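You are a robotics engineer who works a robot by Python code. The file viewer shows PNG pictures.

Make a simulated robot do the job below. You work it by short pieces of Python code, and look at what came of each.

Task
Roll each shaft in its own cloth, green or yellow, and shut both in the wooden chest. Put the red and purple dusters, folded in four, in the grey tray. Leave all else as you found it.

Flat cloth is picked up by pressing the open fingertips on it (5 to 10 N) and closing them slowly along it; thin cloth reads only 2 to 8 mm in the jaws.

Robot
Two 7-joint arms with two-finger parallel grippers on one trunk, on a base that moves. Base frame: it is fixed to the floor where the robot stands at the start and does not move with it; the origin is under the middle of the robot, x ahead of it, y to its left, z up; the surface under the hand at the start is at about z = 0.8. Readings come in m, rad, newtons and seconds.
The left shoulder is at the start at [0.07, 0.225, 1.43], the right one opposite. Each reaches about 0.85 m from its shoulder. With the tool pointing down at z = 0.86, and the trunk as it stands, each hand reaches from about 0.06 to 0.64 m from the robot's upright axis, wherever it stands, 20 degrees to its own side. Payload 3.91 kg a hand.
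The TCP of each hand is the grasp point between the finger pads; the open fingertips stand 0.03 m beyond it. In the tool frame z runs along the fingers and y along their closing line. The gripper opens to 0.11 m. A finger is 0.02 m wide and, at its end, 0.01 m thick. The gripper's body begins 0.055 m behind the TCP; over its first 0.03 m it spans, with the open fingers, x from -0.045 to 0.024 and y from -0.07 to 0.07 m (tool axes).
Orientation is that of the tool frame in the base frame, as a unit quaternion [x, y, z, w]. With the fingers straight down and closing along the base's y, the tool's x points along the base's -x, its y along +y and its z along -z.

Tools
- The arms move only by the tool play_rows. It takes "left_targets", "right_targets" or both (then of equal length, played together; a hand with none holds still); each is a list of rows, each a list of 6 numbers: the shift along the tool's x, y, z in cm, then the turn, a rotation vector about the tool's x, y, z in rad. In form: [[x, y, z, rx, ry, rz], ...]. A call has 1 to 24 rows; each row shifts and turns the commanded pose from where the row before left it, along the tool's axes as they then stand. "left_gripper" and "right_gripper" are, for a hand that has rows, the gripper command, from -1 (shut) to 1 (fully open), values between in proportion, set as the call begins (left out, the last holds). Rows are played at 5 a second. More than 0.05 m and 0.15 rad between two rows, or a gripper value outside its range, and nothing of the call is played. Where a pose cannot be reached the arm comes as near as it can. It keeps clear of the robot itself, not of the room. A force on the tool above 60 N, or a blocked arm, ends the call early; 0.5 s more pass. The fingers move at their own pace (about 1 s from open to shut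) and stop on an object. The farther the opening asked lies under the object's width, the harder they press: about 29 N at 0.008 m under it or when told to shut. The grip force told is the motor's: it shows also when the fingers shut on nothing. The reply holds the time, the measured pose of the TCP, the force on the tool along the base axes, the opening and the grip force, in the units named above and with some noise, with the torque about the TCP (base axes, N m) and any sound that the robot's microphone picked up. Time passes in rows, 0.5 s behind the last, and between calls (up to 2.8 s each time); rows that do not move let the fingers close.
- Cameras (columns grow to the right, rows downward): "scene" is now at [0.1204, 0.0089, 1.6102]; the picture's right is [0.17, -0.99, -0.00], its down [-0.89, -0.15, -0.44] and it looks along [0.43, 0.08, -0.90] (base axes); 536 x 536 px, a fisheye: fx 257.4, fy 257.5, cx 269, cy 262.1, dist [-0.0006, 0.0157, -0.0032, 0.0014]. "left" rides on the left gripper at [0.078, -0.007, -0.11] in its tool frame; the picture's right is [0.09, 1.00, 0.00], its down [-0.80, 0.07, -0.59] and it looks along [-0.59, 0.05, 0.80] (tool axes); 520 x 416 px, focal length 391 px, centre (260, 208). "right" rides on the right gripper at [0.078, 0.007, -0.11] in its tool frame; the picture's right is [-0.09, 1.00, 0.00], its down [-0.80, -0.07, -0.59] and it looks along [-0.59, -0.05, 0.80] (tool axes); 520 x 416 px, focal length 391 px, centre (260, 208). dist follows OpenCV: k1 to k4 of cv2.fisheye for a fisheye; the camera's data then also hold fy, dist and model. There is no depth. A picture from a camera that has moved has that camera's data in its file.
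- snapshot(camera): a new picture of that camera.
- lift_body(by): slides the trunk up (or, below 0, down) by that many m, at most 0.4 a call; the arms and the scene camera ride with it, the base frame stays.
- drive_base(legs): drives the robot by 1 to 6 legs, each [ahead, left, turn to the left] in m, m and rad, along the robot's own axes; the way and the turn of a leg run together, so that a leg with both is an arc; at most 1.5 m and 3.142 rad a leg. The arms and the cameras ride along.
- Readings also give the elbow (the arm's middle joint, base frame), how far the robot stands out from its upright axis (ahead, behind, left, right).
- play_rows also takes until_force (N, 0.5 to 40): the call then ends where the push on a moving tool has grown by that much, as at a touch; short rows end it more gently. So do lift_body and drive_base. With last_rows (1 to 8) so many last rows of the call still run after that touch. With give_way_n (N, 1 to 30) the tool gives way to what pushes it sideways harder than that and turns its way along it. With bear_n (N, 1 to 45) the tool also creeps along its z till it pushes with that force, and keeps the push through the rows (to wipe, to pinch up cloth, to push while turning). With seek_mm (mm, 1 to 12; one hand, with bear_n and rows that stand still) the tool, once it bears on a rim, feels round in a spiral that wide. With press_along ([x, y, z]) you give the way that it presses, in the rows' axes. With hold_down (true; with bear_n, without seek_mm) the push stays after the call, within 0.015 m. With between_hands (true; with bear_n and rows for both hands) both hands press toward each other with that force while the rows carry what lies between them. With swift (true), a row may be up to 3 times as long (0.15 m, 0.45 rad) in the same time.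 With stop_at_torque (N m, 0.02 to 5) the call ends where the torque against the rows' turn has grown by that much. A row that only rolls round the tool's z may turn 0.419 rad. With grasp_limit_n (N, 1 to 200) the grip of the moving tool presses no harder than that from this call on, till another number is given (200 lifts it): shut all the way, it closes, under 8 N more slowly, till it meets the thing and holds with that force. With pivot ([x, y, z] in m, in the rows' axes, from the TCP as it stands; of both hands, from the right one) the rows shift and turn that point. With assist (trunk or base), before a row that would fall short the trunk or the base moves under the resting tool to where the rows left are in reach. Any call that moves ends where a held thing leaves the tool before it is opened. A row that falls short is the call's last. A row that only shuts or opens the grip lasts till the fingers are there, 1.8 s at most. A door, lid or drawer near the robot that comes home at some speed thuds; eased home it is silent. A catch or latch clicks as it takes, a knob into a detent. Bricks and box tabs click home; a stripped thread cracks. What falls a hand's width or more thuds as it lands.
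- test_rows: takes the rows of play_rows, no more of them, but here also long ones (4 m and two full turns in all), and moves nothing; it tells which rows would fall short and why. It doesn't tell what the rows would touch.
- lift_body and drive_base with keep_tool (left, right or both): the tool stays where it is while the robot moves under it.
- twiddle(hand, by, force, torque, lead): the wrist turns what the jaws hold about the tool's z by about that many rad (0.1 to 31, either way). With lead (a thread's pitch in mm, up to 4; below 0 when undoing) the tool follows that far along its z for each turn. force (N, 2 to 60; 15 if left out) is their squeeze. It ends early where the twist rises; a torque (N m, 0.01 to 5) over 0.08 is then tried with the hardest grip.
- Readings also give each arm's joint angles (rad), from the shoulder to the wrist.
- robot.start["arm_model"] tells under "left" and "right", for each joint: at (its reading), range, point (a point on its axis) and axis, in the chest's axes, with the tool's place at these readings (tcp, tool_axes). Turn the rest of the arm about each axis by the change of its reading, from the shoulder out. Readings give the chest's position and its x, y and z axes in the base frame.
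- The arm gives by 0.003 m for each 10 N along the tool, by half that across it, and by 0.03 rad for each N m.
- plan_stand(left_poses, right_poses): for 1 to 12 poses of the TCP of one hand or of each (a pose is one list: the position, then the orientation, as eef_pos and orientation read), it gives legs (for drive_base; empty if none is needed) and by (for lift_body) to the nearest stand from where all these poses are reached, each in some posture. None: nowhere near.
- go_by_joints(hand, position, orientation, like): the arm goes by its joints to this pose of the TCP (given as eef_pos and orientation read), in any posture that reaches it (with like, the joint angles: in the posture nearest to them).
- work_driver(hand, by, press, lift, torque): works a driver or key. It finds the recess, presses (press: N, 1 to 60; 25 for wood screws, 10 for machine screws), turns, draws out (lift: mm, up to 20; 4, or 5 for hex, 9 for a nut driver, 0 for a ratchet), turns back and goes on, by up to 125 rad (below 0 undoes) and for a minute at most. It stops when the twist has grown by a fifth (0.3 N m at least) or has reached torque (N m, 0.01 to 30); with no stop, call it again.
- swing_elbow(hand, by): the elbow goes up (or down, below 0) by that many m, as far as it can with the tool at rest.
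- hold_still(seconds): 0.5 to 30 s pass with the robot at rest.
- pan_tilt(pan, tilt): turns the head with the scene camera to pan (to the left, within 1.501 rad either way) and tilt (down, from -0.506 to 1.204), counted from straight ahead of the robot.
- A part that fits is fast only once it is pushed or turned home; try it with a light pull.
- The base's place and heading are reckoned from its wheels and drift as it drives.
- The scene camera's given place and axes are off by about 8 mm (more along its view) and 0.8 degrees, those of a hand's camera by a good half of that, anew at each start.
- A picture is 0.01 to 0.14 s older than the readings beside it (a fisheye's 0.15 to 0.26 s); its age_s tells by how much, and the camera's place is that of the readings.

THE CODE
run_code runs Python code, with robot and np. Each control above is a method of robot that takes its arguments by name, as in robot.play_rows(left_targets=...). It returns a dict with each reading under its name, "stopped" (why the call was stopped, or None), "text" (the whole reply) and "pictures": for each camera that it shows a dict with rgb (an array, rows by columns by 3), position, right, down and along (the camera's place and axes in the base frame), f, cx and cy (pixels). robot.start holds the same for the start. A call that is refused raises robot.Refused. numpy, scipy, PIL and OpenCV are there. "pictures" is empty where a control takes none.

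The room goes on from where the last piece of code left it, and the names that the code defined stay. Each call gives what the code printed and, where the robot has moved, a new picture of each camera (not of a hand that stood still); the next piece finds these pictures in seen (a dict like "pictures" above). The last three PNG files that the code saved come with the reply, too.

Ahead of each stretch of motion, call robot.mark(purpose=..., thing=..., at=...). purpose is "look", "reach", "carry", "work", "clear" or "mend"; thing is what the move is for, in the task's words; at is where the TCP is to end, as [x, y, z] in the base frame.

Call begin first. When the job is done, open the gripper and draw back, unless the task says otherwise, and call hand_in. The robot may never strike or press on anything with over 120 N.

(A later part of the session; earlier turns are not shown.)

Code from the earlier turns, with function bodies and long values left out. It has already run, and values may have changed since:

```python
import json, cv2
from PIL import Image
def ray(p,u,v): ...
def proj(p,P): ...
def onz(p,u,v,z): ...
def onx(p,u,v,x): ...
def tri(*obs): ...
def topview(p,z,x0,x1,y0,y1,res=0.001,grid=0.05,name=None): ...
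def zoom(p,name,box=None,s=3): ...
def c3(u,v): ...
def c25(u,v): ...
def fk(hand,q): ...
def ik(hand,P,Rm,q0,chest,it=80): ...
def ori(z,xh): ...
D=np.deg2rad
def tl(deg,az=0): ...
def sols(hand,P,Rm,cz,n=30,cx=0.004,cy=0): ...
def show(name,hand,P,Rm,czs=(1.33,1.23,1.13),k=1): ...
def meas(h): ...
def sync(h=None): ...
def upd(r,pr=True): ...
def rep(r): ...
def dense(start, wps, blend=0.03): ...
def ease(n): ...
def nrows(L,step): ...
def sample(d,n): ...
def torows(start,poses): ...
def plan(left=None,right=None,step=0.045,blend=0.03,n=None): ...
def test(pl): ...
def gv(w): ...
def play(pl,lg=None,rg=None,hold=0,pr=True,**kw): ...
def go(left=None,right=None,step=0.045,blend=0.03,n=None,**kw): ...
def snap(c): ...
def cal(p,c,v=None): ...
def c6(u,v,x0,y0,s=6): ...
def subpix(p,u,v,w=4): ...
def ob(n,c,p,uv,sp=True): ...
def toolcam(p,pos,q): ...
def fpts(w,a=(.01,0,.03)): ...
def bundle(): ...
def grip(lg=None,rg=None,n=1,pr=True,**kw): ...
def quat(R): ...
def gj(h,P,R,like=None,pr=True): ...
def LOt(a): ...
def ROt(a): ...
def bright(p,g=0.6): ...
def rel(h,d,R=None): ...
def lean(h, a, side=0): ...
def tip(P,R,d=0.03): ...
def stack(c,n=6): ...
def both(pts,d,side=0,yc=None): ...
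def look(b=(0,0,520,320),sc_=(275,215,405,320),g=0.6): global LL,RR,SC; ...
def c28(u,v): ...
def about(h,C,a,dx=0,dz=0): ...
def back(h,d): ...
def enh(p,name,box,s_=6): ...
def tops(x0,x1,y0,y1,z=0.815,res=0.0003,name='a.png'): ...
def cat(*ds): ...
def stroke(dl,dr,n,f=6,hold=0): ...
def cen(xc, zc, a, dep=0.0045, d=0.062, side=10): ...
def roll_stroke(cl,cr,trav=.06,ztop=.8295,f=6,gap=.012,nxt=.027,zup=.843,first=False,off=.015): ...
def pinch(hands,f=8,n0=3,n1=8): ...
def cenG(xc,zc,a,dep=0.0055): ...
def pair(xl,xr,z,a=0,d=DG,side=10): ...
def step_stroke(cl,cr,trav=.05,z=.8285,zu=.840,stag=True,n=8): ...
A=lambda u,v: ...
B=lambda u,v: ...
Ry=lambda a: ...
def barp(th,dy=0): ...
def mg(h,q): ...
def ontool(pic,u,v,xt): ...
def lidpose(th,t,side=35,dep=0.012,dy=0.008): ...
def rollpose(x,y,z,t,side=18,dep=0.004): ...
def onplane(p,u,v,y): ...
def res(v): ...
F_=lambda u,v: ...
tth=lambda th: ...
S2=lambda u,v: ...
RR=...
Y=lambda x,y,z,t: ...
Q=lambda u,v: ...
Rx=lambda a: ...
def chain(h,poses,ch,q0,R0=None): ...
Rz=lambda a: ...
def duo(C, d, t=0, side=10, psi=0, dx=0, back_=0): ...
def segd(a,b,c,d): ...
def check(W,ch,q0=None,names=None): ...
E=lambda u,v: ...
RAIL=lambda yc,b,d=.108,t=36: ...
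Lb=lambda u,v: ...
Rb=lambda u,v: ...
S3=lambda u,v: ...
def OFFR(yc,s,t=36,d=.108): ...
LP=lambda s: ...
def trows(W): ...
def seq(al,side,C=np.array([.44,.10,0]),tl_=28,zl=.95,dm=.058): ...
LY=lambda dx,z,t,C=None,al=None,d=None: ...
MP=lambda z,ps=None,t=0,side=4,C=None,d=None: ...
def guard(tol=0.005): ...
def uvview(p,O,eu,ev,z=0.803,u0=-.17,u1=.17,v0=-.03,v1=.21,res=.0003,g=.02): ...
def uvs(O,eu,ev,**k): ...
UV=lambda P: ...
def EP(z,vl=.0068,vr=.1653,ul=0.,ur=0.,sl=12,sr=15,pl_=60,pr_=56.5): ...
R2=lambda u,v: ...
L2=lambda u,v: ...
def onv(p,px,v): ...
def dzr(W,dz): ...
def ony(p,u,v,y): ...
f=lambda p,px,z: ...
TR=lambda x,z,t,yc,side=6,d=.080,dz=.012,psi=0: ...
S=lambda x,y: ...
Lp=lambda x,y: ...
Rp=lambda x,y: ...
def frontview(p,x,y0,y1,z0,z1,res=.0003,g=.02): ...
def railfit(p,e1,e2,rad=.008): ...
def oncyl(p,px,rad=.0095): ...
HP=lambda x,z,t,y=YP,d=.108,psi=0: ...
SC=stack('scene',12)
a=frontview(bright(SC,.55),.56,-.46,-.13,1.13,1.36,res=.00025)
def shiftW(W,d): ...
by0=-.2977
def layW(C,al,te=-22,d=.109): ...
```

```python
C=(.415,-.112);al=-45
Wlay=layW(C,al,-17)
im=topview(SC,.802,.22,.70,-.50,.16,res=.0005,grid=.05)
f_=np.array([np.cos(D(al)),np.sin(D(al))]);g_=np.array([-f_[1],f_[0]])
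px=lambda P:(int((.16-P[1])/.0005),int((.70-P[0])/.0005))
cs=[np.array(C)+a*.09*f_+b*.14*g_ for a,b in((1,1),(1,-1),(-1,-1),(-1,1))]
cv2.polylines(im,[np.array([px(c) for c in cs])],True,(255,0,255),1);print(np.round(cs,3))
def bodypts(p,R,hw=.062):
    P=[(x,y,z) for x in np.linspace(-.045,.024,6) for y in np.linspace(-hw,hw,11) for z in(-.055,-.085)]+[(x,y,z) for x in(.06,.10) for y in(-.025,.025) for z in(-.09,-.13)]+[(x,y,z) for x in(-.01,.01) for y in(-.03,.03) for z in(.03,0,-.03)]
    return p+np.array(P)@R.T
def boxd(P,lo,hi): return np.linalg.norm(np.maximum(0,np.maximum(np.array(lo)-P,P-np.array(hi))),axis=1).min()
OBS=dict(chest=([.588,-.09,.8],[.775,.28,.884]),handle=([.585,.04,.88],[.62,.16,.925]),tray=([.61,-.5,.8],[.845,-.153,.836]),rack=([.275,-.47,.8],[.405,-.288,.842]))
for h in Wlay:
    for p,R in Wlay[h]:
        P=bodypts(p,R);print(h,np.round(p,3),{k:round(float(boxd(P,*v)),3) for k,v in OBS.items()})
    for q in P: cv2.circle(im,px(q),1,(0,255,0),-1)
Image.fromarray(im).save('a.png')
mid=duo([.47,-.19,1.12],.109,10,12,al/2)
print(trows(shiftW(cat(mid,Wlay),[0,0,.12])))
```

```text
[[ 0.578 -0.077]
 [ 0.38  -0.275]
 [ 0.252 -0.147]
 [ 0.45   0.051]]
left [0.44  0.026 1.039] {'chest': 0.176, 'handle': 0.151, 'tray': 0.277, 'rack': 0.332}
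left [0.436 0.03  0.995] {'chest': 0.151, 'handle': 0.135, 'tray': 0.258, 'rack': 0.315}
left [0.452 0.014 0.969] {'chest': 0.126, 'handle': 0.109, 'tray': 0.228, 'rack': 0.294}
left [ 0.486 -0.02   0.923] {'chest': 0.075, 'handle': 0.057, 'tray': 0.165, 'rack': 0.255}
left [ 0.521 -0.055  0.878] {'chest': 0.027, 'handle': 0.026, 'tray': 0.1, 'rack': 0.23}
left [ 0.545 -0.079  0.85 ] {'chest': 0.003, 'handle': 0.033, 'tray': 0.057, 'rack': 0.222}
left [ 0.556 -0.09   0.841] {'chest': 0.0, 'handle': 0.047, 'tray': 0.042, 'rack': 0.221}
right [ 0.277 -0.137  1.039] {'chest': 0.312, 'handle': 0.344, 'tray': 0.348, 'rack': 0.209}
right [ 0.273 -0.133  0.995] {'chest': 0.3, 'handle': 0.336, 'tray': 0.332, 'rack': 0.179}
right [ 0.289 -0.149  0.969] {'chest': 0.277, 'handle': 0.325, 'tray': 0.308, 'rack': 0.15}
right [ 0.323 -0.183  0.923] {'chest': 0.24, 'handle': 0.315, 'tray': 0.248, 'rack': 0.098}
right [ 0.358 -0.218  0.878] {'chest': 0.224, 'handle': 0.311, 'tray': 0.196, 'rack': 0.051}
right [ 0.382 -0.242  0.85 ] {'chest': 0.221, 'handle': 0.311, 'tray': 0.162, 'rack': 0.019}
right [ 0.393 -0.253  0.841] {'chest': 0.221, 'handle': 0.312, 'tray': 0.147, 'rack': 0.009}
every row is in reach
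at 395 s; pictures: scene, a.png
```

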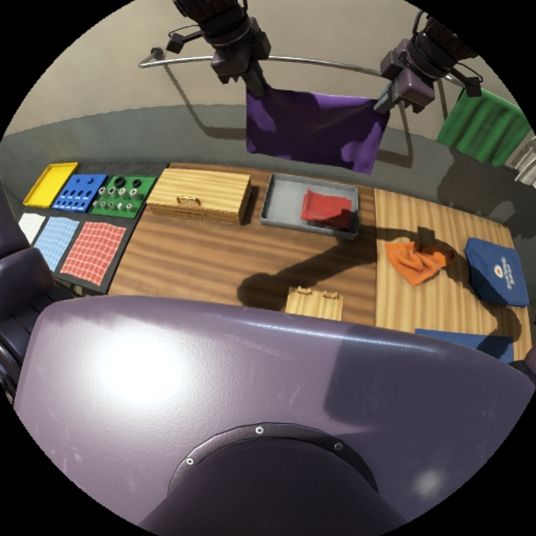

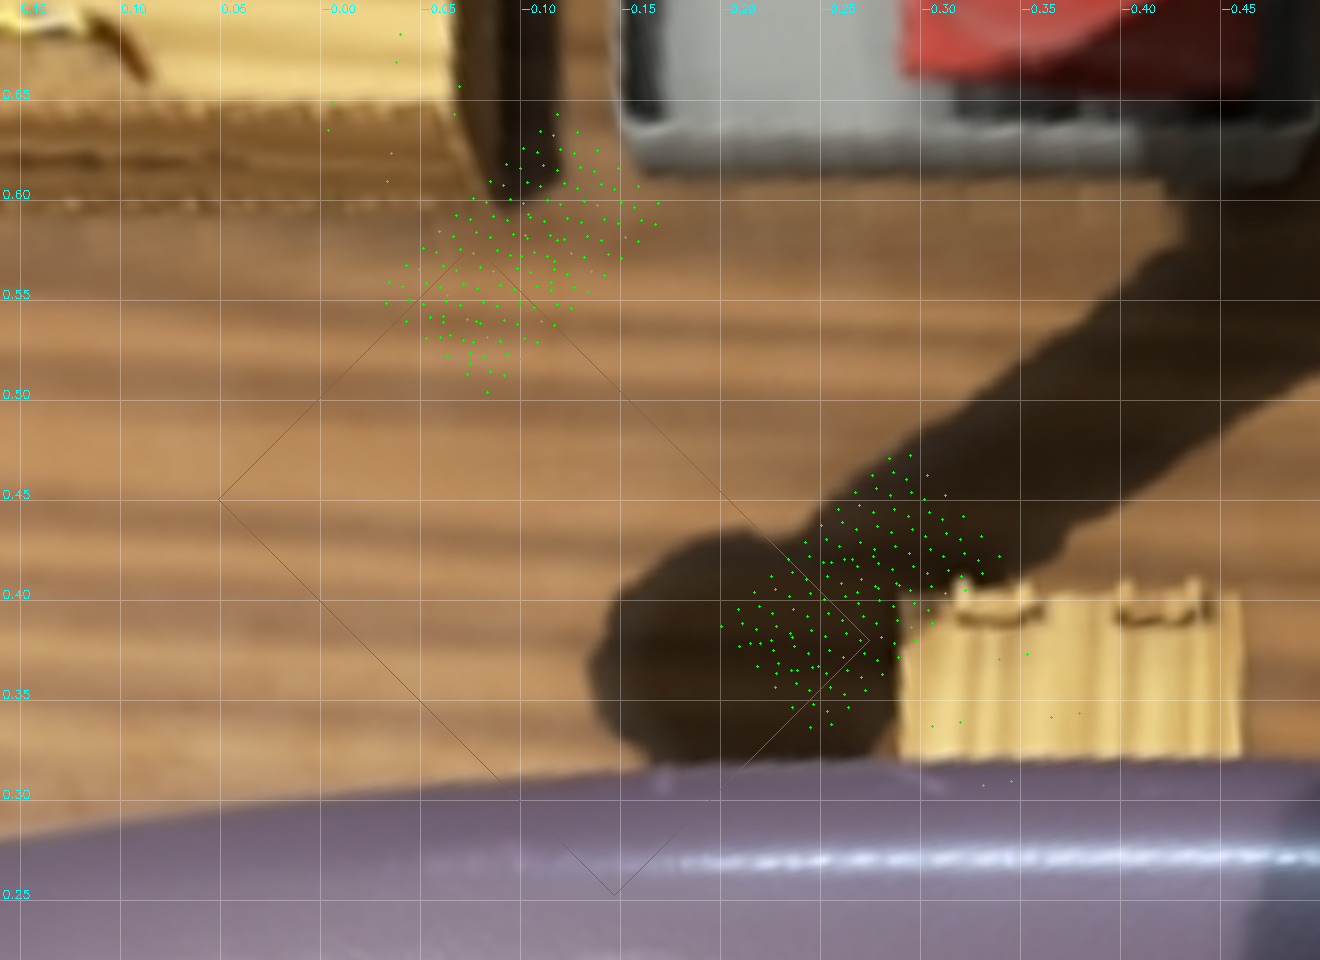

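```python
def clear(W,hw=.062):
    return {k:round(min(float(boxd(bodypts(p,R,hw),*v)) for h in W for p,R in W[h]),3) for k,v in OBS.items()}
def pinW(C,al,z,half=.08,sl=15,sr=12):
    ps=90+al;C=np.array([C[0],C[1],0.]);f=np.array([np.cos(D(al)),np.sin(D(al)),0])
    return dict(left=[tip(C-half*f+[0,0,z],Rz(ps)@lean('left',0,sl))],right=[tip(C+half*f+[0,0,z],Rz(ps)@lean('right',0,sr))])
for C,al,te,dz in[((.385,-.095),-20,-14,.09),((.38,-.09),-17,-15,.09),((.39,-.09),-24,-10,.09)]:
    Wl=layW(C,al,te);mid=duo([.45,-.19,1.12],.109,10,12,al/2)
    up=duo([C[0]+.04,C[1],.90],.105,-5,12,al+15)
    up2=duo([C[0]+.01,C[1],.89],.095,0,12,al+55)
    Wp=cat(up,up2,pinW(C,al,.85),pinW(C,al,.803),pinW(C,al,.90),duo([C[0]+.04,C[1]-.03,.99],.08,8,9,40),duo([.52,-.2,1.0],.08,20,8,0),TR(.79,.968,38,-.265))
    print(C,al,te,clear(Wl),clear(pinW(C,al,.803),.07))
    print('   ',trows(shiftW(cat(mid,Wl,Wp),[0,0,dz]))[:600])
```

```text
(0.385, -0.095) -20 -14 {'chest': 0.007, 'handle': 0.006, 'tray': 0.108, 'rack': 0.051} {'chest': 0.053, 'handle': 0.126, 'tray': 0.07, 'rack': 0.114}
    right hand would fall short: row 11, 12, 13 (row 11: the arm would meet the robot's body; short by 0.026 m and 0.244 rad; another posture of the arm reaches the last pose; with assist the robot looks for a place from which the rows are in reach)
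(0.38, -0.09) -17 -15 {'chest': 0.016, 'handle': 0.014, 'tray': 0.114, 'rack': 0.058} {'chest': 0.039, 'handle': 0.118, 'tray': 0.075, 'rack': 0.121}
    left hand would fall short: row 2 (row 2: joint 3, 5 at its end (1 is at the shoulder); short by 0.025 m and 0.035 rad; another posture of the arm reaches the last pose; with assist the robot looks for a place from which the rows are in reach)
right hand would fall short: row 11, 12, 13 (row 11: the arm would meet the robot's body; short by 0.033 m and 0.297 rad; another posture of the arm reaches the last pose; with assist the robot looks for a place from which the rows are in reach)
(0.39, -0.09) -24 -10 {'chest': 0.0, 'handle': 0.0, 'tray': 0.107, 'rack': 0.05} {'chest': 0.059, 'handle': 0.128, 'tray': 0.068, 'rack': 0.114}
    right hand would fall short: row 11, 12, 13 (row 11: the arm would meet the robot's body; short by 0.024 m and 0.209 rad; another posture of the arm reaches the last pose; with assist the robot looks for a place from which the rows are in reach)
at 395 s; pictures: scene
```

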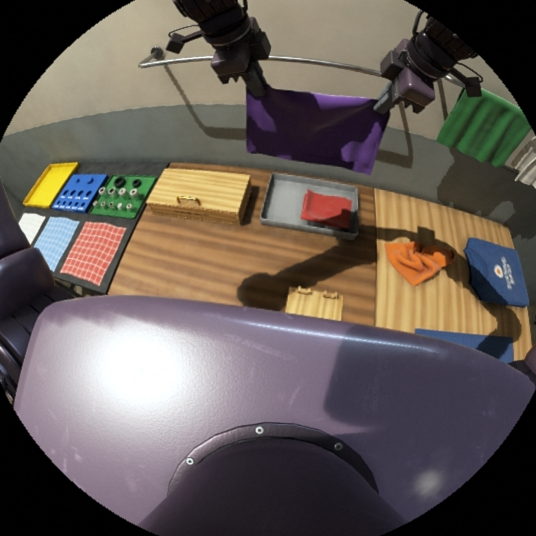

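```python
def layW(C,al,te=-22,d=.109,se=6):
    C=np.array([C[0],C[1],0.])
    L=lambda dx,z,t,s:duo(C+[0,0,z],d,t,s,al,dx)
    return cat(L(-.075,1.01,5,12),L(-.086,.966,0,12),L(-.068,.940,-4,11),L(-.022,.895,-8,9),L(.028,.850,te+3,se+1),L(.060,.822,te+1,se),L(.075,.813,te,se))
for by,C,al,te,dz in[(-.14,(.38,-.11),-20,-14,.09),(-.18,(.38,-.11),-20,-14,.09),(-.14,(.385,-.11),-25,-14,.09),(-.18,(.385,-.11),-25,-14,.09),(-.18,(.385,-.11),-25,-14,.12)]:
    Wl=layW(C,al,te);mid=duo([.45,-.12,1.12],.109,10,12,al/2)
    up=duo([C[0]+.04,C[1],.90],.105,-5,12,al+15)
    up2=duo([C[0]+.01,C[1],.89],.095,0,12,al+55)
    Wp=cat(up,up2,pinW(C,al,.85),pinW(C,al,.803),pinW(C,al,.90),duo([C[0]+.04,C[1]-.03,.99],.08,8,9,40),duo([.52,-.2,1.0],.08,20,8,0),TR(.79,.968,38,-.265),TR(.795,.935,38,-.265),TR(.677,.823,38,-.265))
    print(by,C,al,te,clear(Wl),clear(pinW(C,al,.803),.07))
    print('   ',trows(shiftW(cat(mid,Wl,Wp),[0,by0-by,dz]))[:600])
```

```text
-0.14 (0.38, -0.11) -20 -14 {'chest': 0.014, 'handle': 0.011, 'tray': 0.095, 'rack': 0.038} {'chest': 0.068, 'handle': 0.142, 'tray': 0.071, 'rack': 0.1}
    left hand would fall short: row 16, 17 (row 16: the arm would meet the robot's body; short by 0.004 m and 0.0 rad; another posture of the arm reaches the last pose; with assist the robot looks for a place from which the rows are in reach)
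right hand would fall short: row 2 (row 2: joint 4, 5 at its end (1 is at the shoulder); short by 0.03 m and 0.017 rad; another posture of the arm reaches the last pose; with assist the robot looks for a place from which the rows are in reach)
-0.18 (0.38, -0.11) -20 -14 {'chest': 0.014, 'handle': 0.011, 'tray': 0.095, 'rack': 0.038} {'chest': 0.068, 'handle': 0.142, 'tray': 0.071, 'rack': 0.1}
    every row is in reach
-0.14 (0.385, -0.11) -25 -14 {'chest': 0.003, 'handle': 0.003, 'tray': 0.083, 'rack': 0.031} {'chest': 0.064, 'handle': 0.151, 'tray': 0.071, 'rack': 0.094}
    left hand would fall short: row 17 (row 17: the arm would meet the robot's body; short by 0.033 m and 0.0 rad; another posture of the arm reaches the last pose; with assist the robot looks for a place from which the rows are in reach)
right hand would fall short: row 2 (row 2: joint 4, 5 at its end (1 is at the shoulder); short by 0.02 m and 0.017 rad; another posture of the arm reaches the last pose; with assist the robot looks for a place from which the rows are in reach)
-0.18 (0.385, -0.11) -25 -14 {'chest': 0.003, 'handle': 0.003, 'tray': 0.083, 'rack': 0.031} {'chest': 0.064, 'handle': 0.151, 'tray': 0.071, 'rack': 0.094}
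    every row is in reach
-0.18 (0.385, -0.11) -25 -14 {'chest': 0.003, 'handle': 0.003, 'tray': 0.083, 'rack': 0.031} {'chest': 0.064, 'handle': 0.151, 'tray': 0.071, 'rack': 0.094}
    every row is in reach
at 395 s; pictures: scene
```

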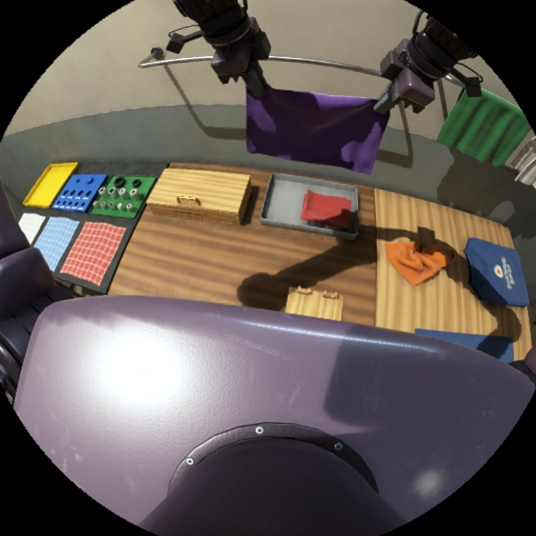

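```python
CP=(.376,-.112);ALP=-19;TE=-12
Wl=layW(CP,ALP,TE);mid=duo([.43,-.14,1.12],.109,12,12,ALP/2)
C=CP;al=ALP
Wp=cat(duo([C[0]+.04,C[1],.90],.105,-5,12,al+15),duo([C[0]+.01,C[1],.89],.095,0,12,al+55),pinW(C,al,.85),pinW(C,al,.803),pinW(C,al,.90),duo([C[0]+.04,C[1]-.03,.99],.08,8,9,40),duo([.52,-.2,1.0],.08,20,8,0),TR(.79,.968,38,-.265),TR(.795,.935,38,-.265),TR(.677,.823,38,-.265))
print(clear(Wl))
t_=trows(shiftW(cat(mid,Wl,Wp),[0,by0+.18,.09]));print(t_[:500])
if 'every row' in t_:
    robot.mark(purpose='carry',thing='purple duster',at=[float(x) for x in Wl['right'][-1][0]])
    r=upd(robot.drive_base(legs=[[0.0,0.118,0.0]]),False)
    r=upd(robot.lift_body(by=-0.09));sync()
    print([l for l in r['text'].split('\n') if 'robot x' in l])
    W=cat(mid,{h:Wl[h][:1] for h in Wl})
    pl=plan(**W,step=.025);print(len(pl['left']));r=test(pl)
    if 'every row' in r['text']:
        r=play(pl,hold=1);guard()
        look(sc_=(220,170,420,330))
```

```text
{'chest': 0.021, 'handle': 0.022, 'tray': 0.102, 'rack': 0.036}
every row is in reach
t 399.0 stopped None chest [0.0049, -0.1807, 1.2715]
  left [ 0.5452 -0.0608  1.2678] z [ 0.41  -0.21  -0.887] x [ 0.09  0.98 -0.19] F [1.4, -0.3, -2.8] w 0.0106 g 26.8 err mm [ -2.4 120.6 -88.8] q [ 2.4   0.64 -1.91  1.73 -1.22  0.39  1.12]
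  right [ 0.5459 -0.2892  1.2678] z [ 0.416  0.21  -0.885] x [ 0.09 -0.98 -0.19] F [-1.3, -2.2, 0.5] w 0.0026 g 29.3 err mm [ -1.7 120.6 -88.8] q [ 2.38  0.64 -1.88  1.74 -1.24  0.37  1.14]
['robot x, y, heading: [-0.0002, -0.1825, 0.015]']
18
test: every row is in reach
t 404.0 stopped None chest [0.004, -0.1793, 1.2725]
  left [0.3409 0.0221 1.0382] z [ 0.016 -0.229 -0.973] x [ 0.33  0.92 -0.21] F [1.2, -0.7, 0.3] w 0.0106 g 26.5 err mm [ 0.7 -0.1 -1. ] q [ 2.19  1.19 -2.15  2.39 -1.19  0.23  0.84]
  right [ 0.266  -0.1954  1.0381] z [ 0.147  0.167 -0.975] x [-0.3  -0.93 -0.2 ] F [-1.6, 0.7, -0.9] w 0.0026 g 28.9 err mm [ 0.8  0.3 -1.1] q [ 2.04  0.34 -1.8   2.49 -1.13 -0.    2.49]
  >> left joints allow a turn about the tool's z of: [3.84, -2.094] | right joints allow a turn about the tool's z of: [0.524, -4.712]
at 404 s; pictures: scene, right, left, a.png, b.png, c.png
```

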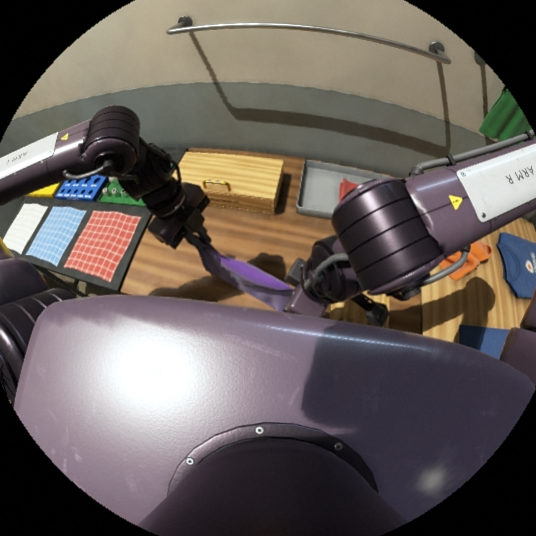

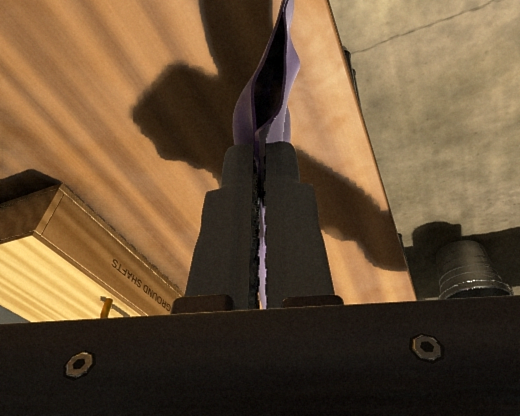

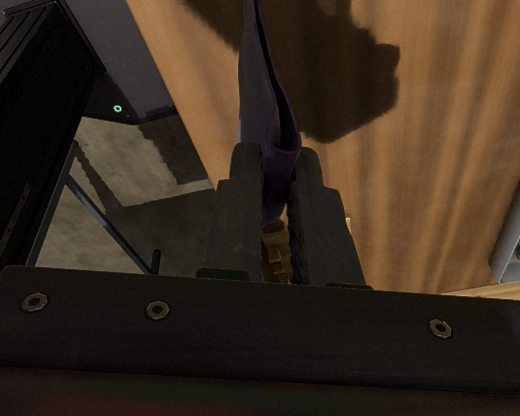

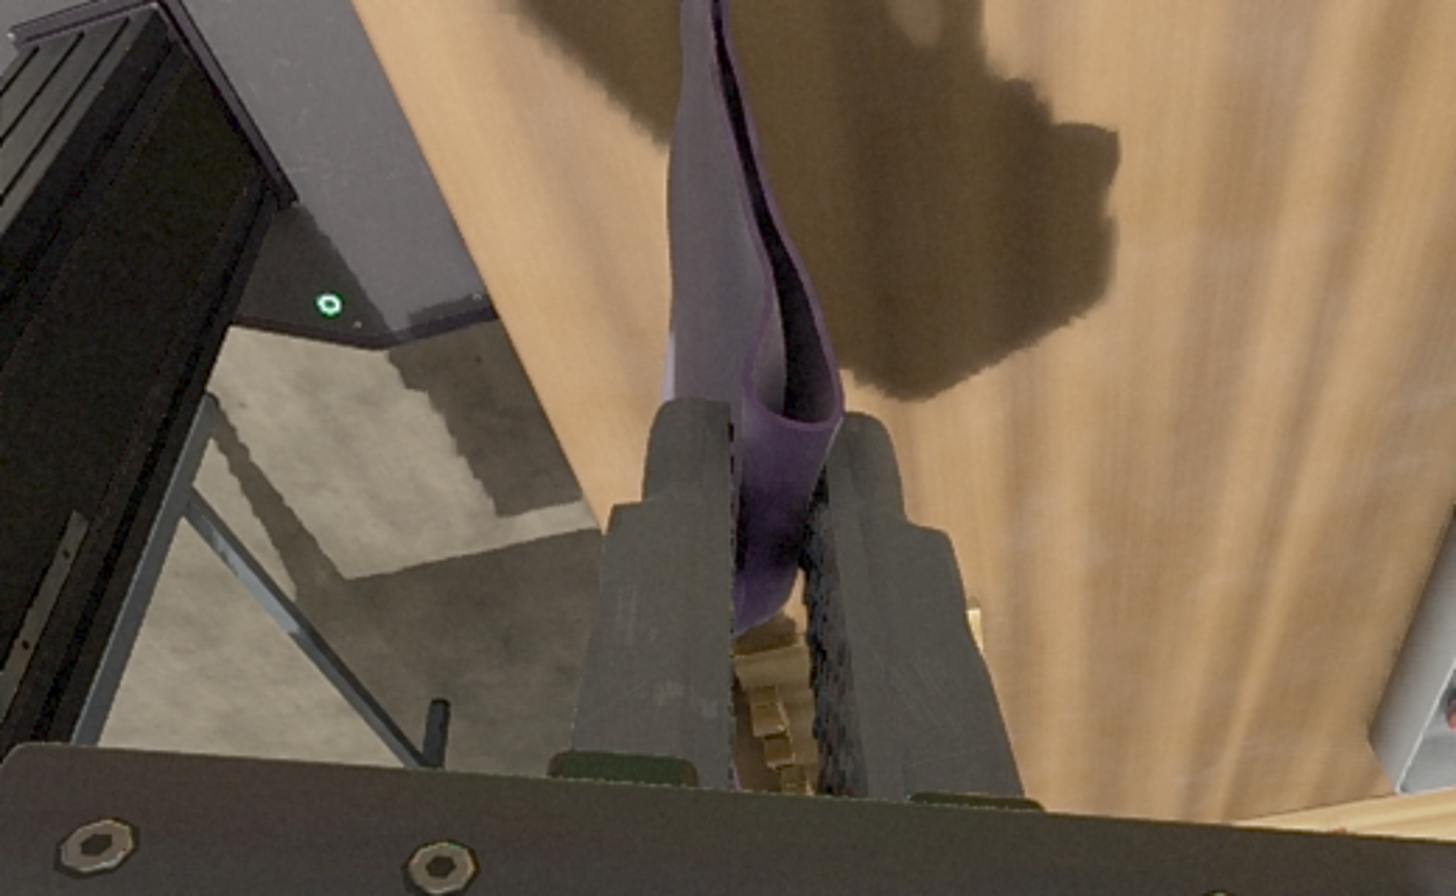

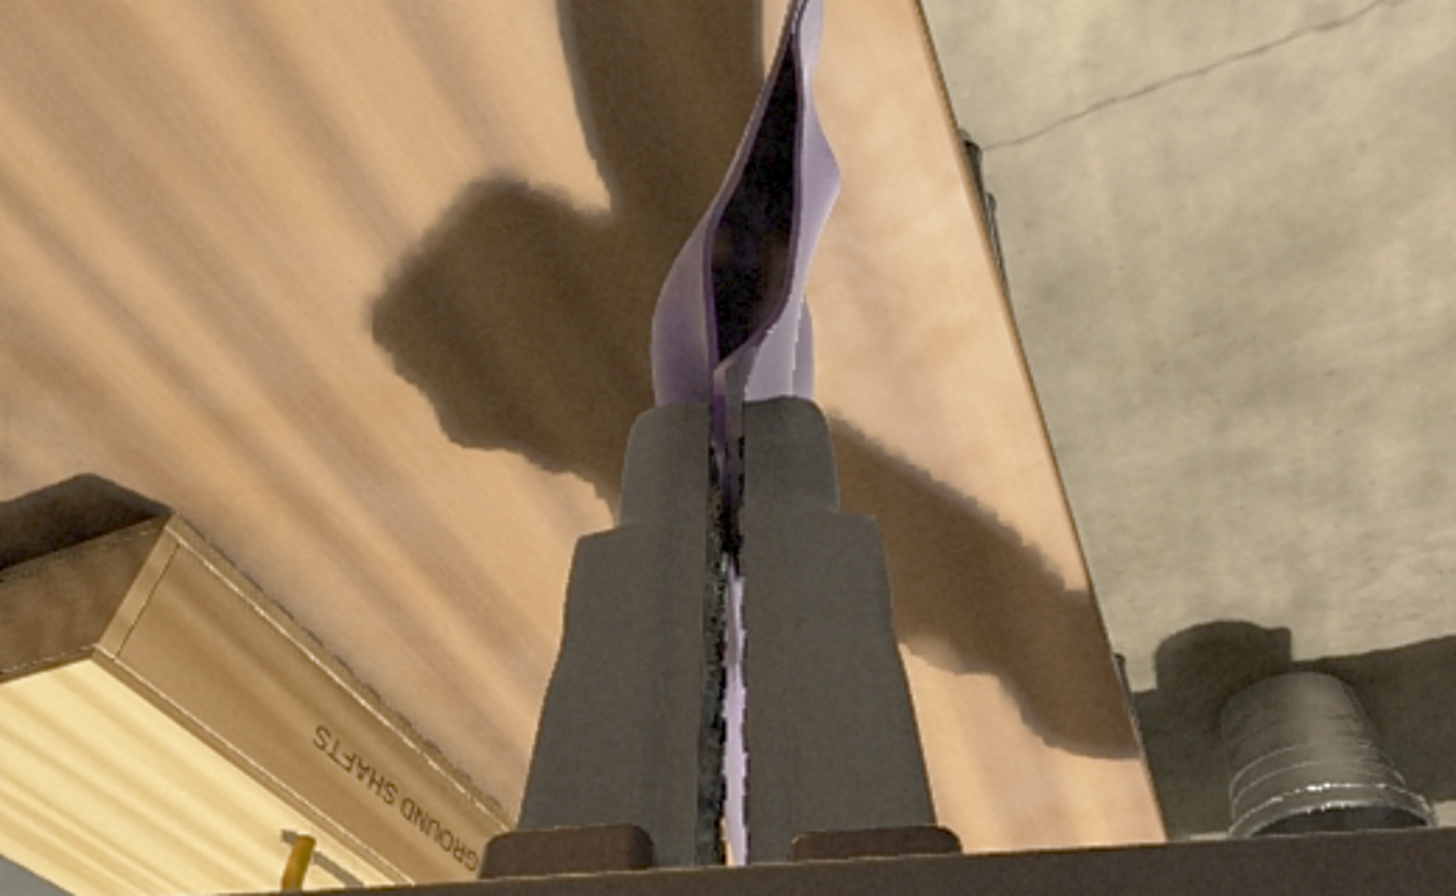

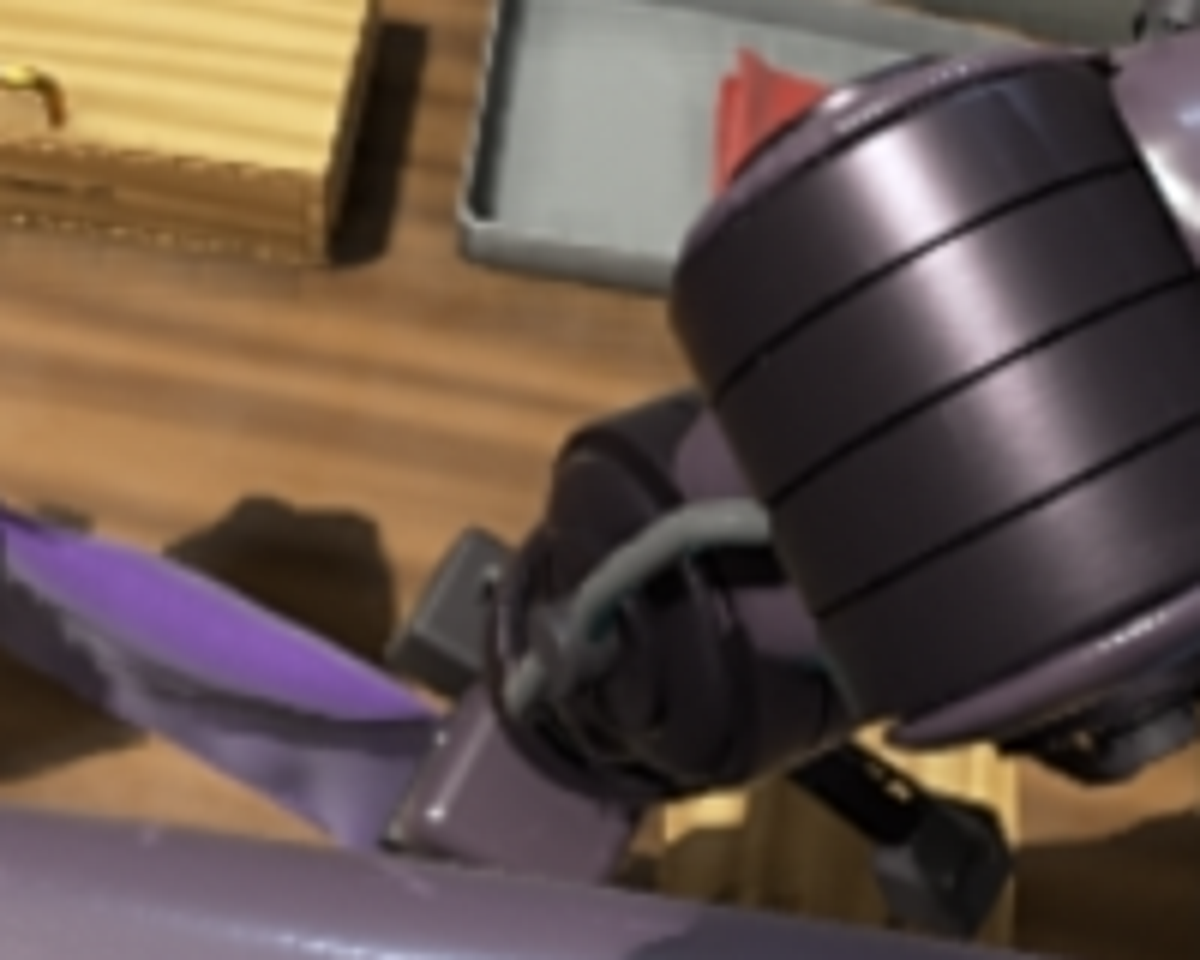

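```python
print('chest corner',np.round(onz(*Rp(172,513),.8),3),np.round(onz(*Rp(98,648),.882),3),'bench edge',np.round(onz(*Rp(1000,270),.8),3),np.round(onz(*Lp(480,270),.8),3))
Wl=layW(CP,ALP,TE,d=.113);W={h:Wl[h][1:] for h in Wl};print(clear(W))
pl=plan(**W,step=.018,blend=.015);print(len(pl['left']));r=test(pl)
cc=onz(*Rp(172,513),.8)
if 'every row' in r['text'] and cc[0]>.582:
    r=play(pl,hold=1);guard()
    look(sc_=(200,190,380,330))
```

```text
chest corner [ 0.596 -0.081  0.8  ] [ 0.582 -0.087  0.882] bench edge [ 0.242 -0.069  0.8  ] [ 0.246 -0.064  0.8  ]
{'chest': 0.02, 'handle': 0.02, 'tray': 0.103, 'rack': 0.033}
19
test: every row is in reach
t 408.8 stopped None chest [0.0059, -0.1804, 1.2712]
  left [ 0.4913 -0.029   0.841 ] z [-0.228 -0.037 -0.973] x [ 0.31  0.95 -0.11] F [0.2, -2.4, 1.5] w 0.0103 g 26.6 err mm [ 0.7 -0.4 -1.2] q [ 1.56  0.34 -2.17  1.27 -1.08  0.36  0.62]
  right [ 0.4151 -0.249   0.8418] z [-0.162  0.161 -0.974] x [-0.34 -0.93 -0.1 ] F [-2.1, 1.0, 2.7] w 0.0027 g 29.2 err mm [ 0.1 -0.8 -0.4] q [ 1.61  0.4  -2.21  1.68 -0.83  0.18  1.62]
  >> left joints allow a turn about the tool's z of: [3.84, -2.618] | right joints allow a turn about the tool's z of: [1.571, -4.712]
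at 409 s; pictures: scene, right, left, a.png, b.png, c.png
```

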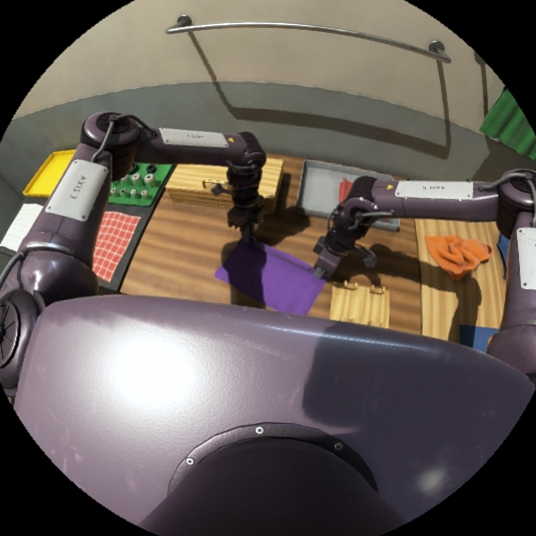

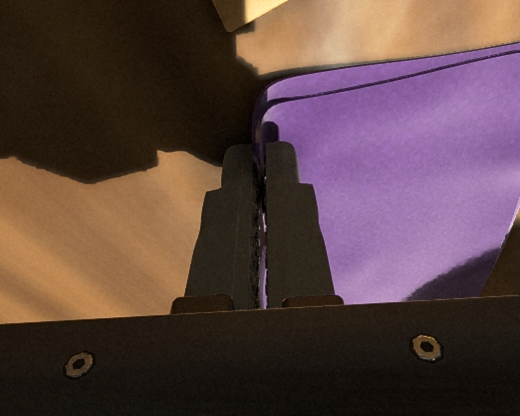

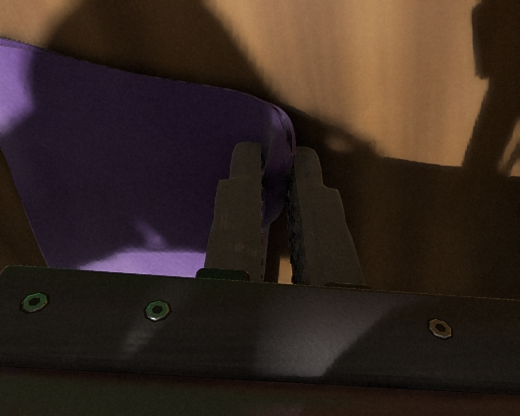

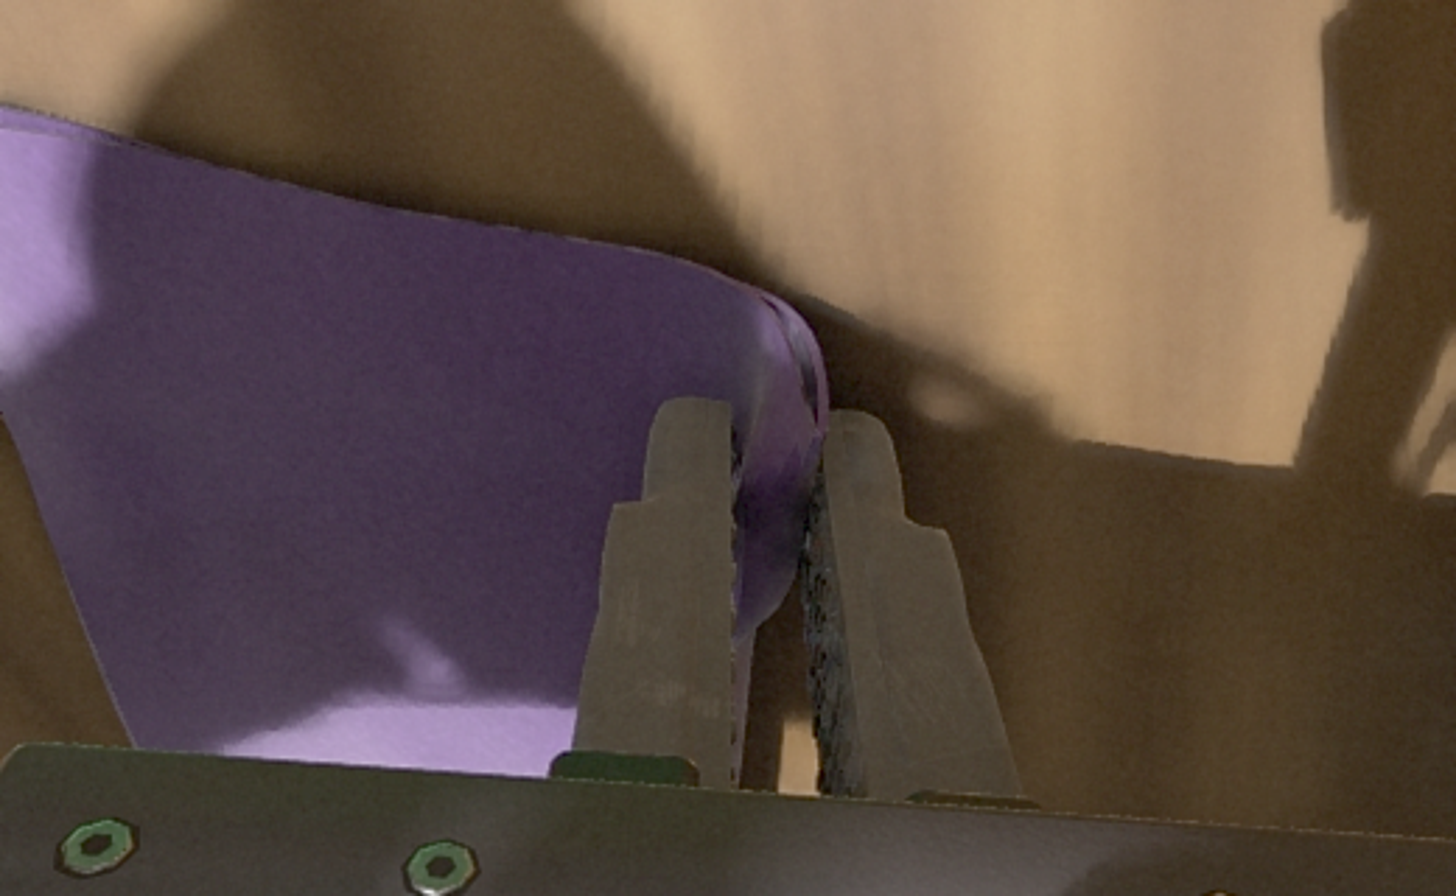

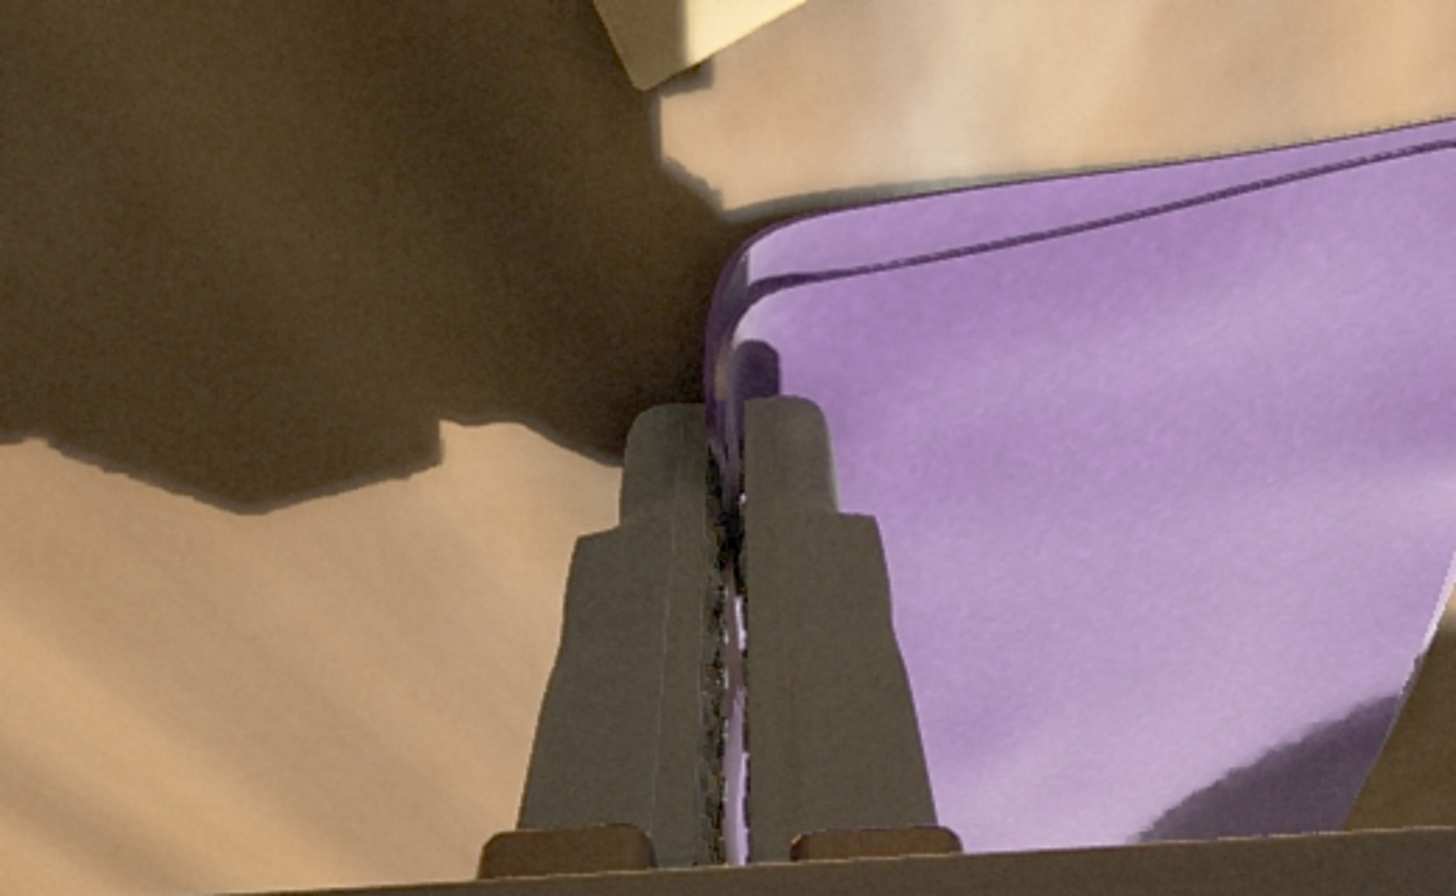

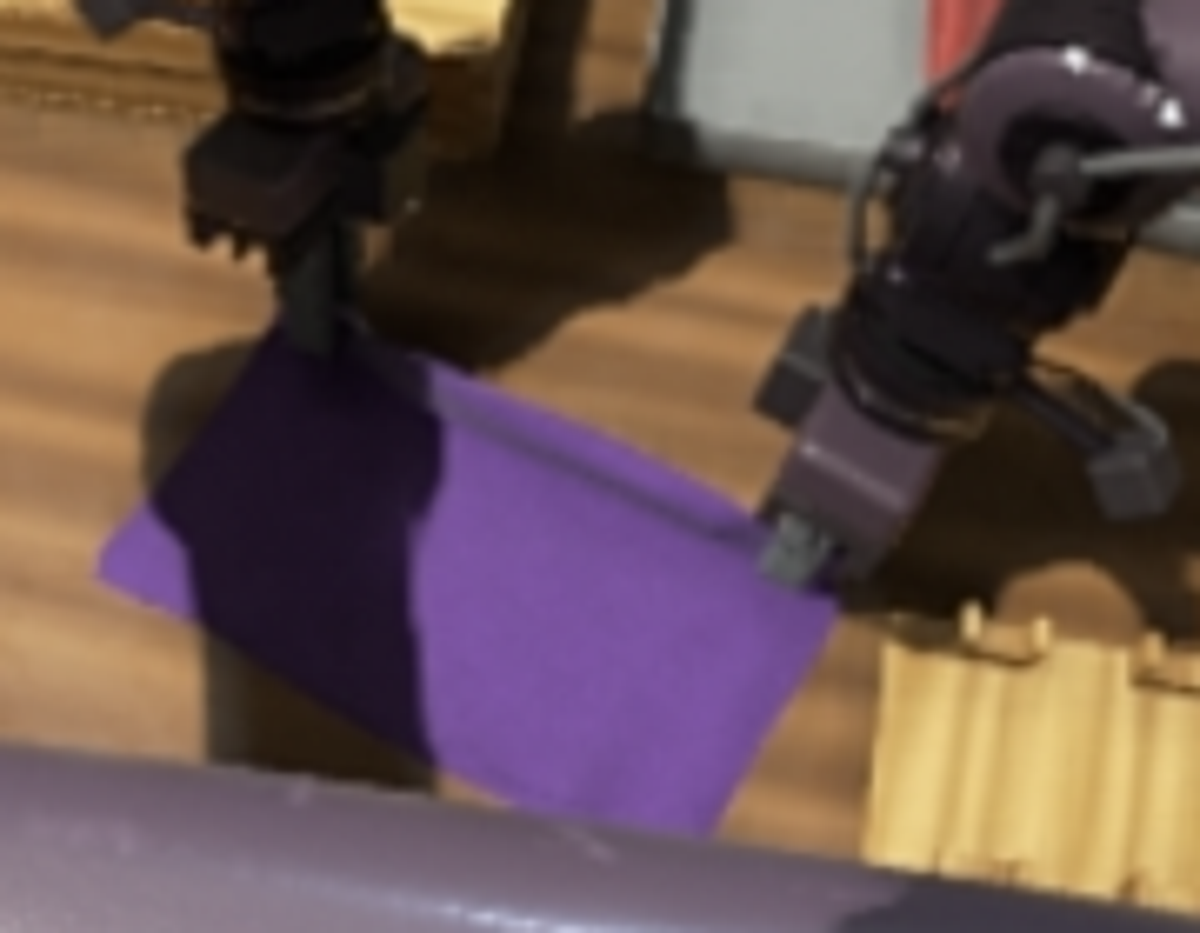

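```python
Sx=lambda x,y:(SC,200+x/6.667,190+y/6.667)
print([np.round(onz(*Sx(*p),.802),3) for p in[(97,575),(280,328),(840,602),(715,830),(500,800)]])
C=CP;al=ALP
Wh=pinW(C,al,.845,half=.083)
W=cat({h:[rel(h,[0,0,.05])] for h in('left','right')},duo([C[0]+.045,C[1],.885],.105,-5,12,al+15),duo([C[0]+.01,C[1],.885],.095,0,12,al+55),Wh)
print(clear(W,.066))
pl=plan(**W,step=.035);print(len(pl['left']));r=test(pl)
if 'every row' in r['text']:
    robot.mark(purpose='clear',thing='purple duster',at=[float(x) for x in W['right'][0][0]])
    r=grip(lg=.026,rg=.024,n=3,pr=False,grasp_limit_n=200);guard()
    robot.mark(purpose='reach',thing='purple duster',at=[float(x) for x in Wh['right'][0][0]])
    pl=plan(**W,step=.035)
    r=play({h:pl[h][:4] for h in pl},pr=False)
    r=play({h:pl[h][4:] for h in pl},lg=.04,rg=.04,hold=1);guard()
    look(sc_=(200,190,380,330))
```

```text
[array([0.358, 0.037, 0.802]), array([ 0.487, -0.011,  0.802]), array([ 0.402, -0.268,  0.802]), array([ 0.298, -0.229,  0.802]), array([ 0.295, -0.145,  0.802])]
{'chest': 0.048, 'handle': 0.044, 'tray': 0.11, 'rack': 0.042}
21
test: every row is in reach
t 417.2 stopped None chest [0.0053, -0.1794, 1.2724]
  left [ 0.2912 -0.0823  0.873 ] z [ 0.245 -0.087 -0.966] x [-0.91  0.31 -0.26] F [0.2, 1.1, -1.8] w 0.0403 g 0.0 err mm [ 1.   0.1 -1. ] q [ 1.38  0.62 -2.02  2.3  -1.14 -0.74  2.81]
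  right [ 0.4603 -0.1409  0.8732] z [-0.2    0.068 -0.977] x [ 0.92 -0.32 -0.21] F [-2.0, -2.1, 2.3] w 0.0398 g 0.0 err mm [-0.1  0.2 -1.1] q [ 1.69 -0.06 -2.28  1.29 -0.86  0.5   0.21]
  >> left joints allow a turn about the tool's z of: [6.109, -0.175] | right joints allow a turn about the tool's z of: [3.142, -3.491]
at 417 s; pictures: scene, right, left, a.png, b.png, c.png
```

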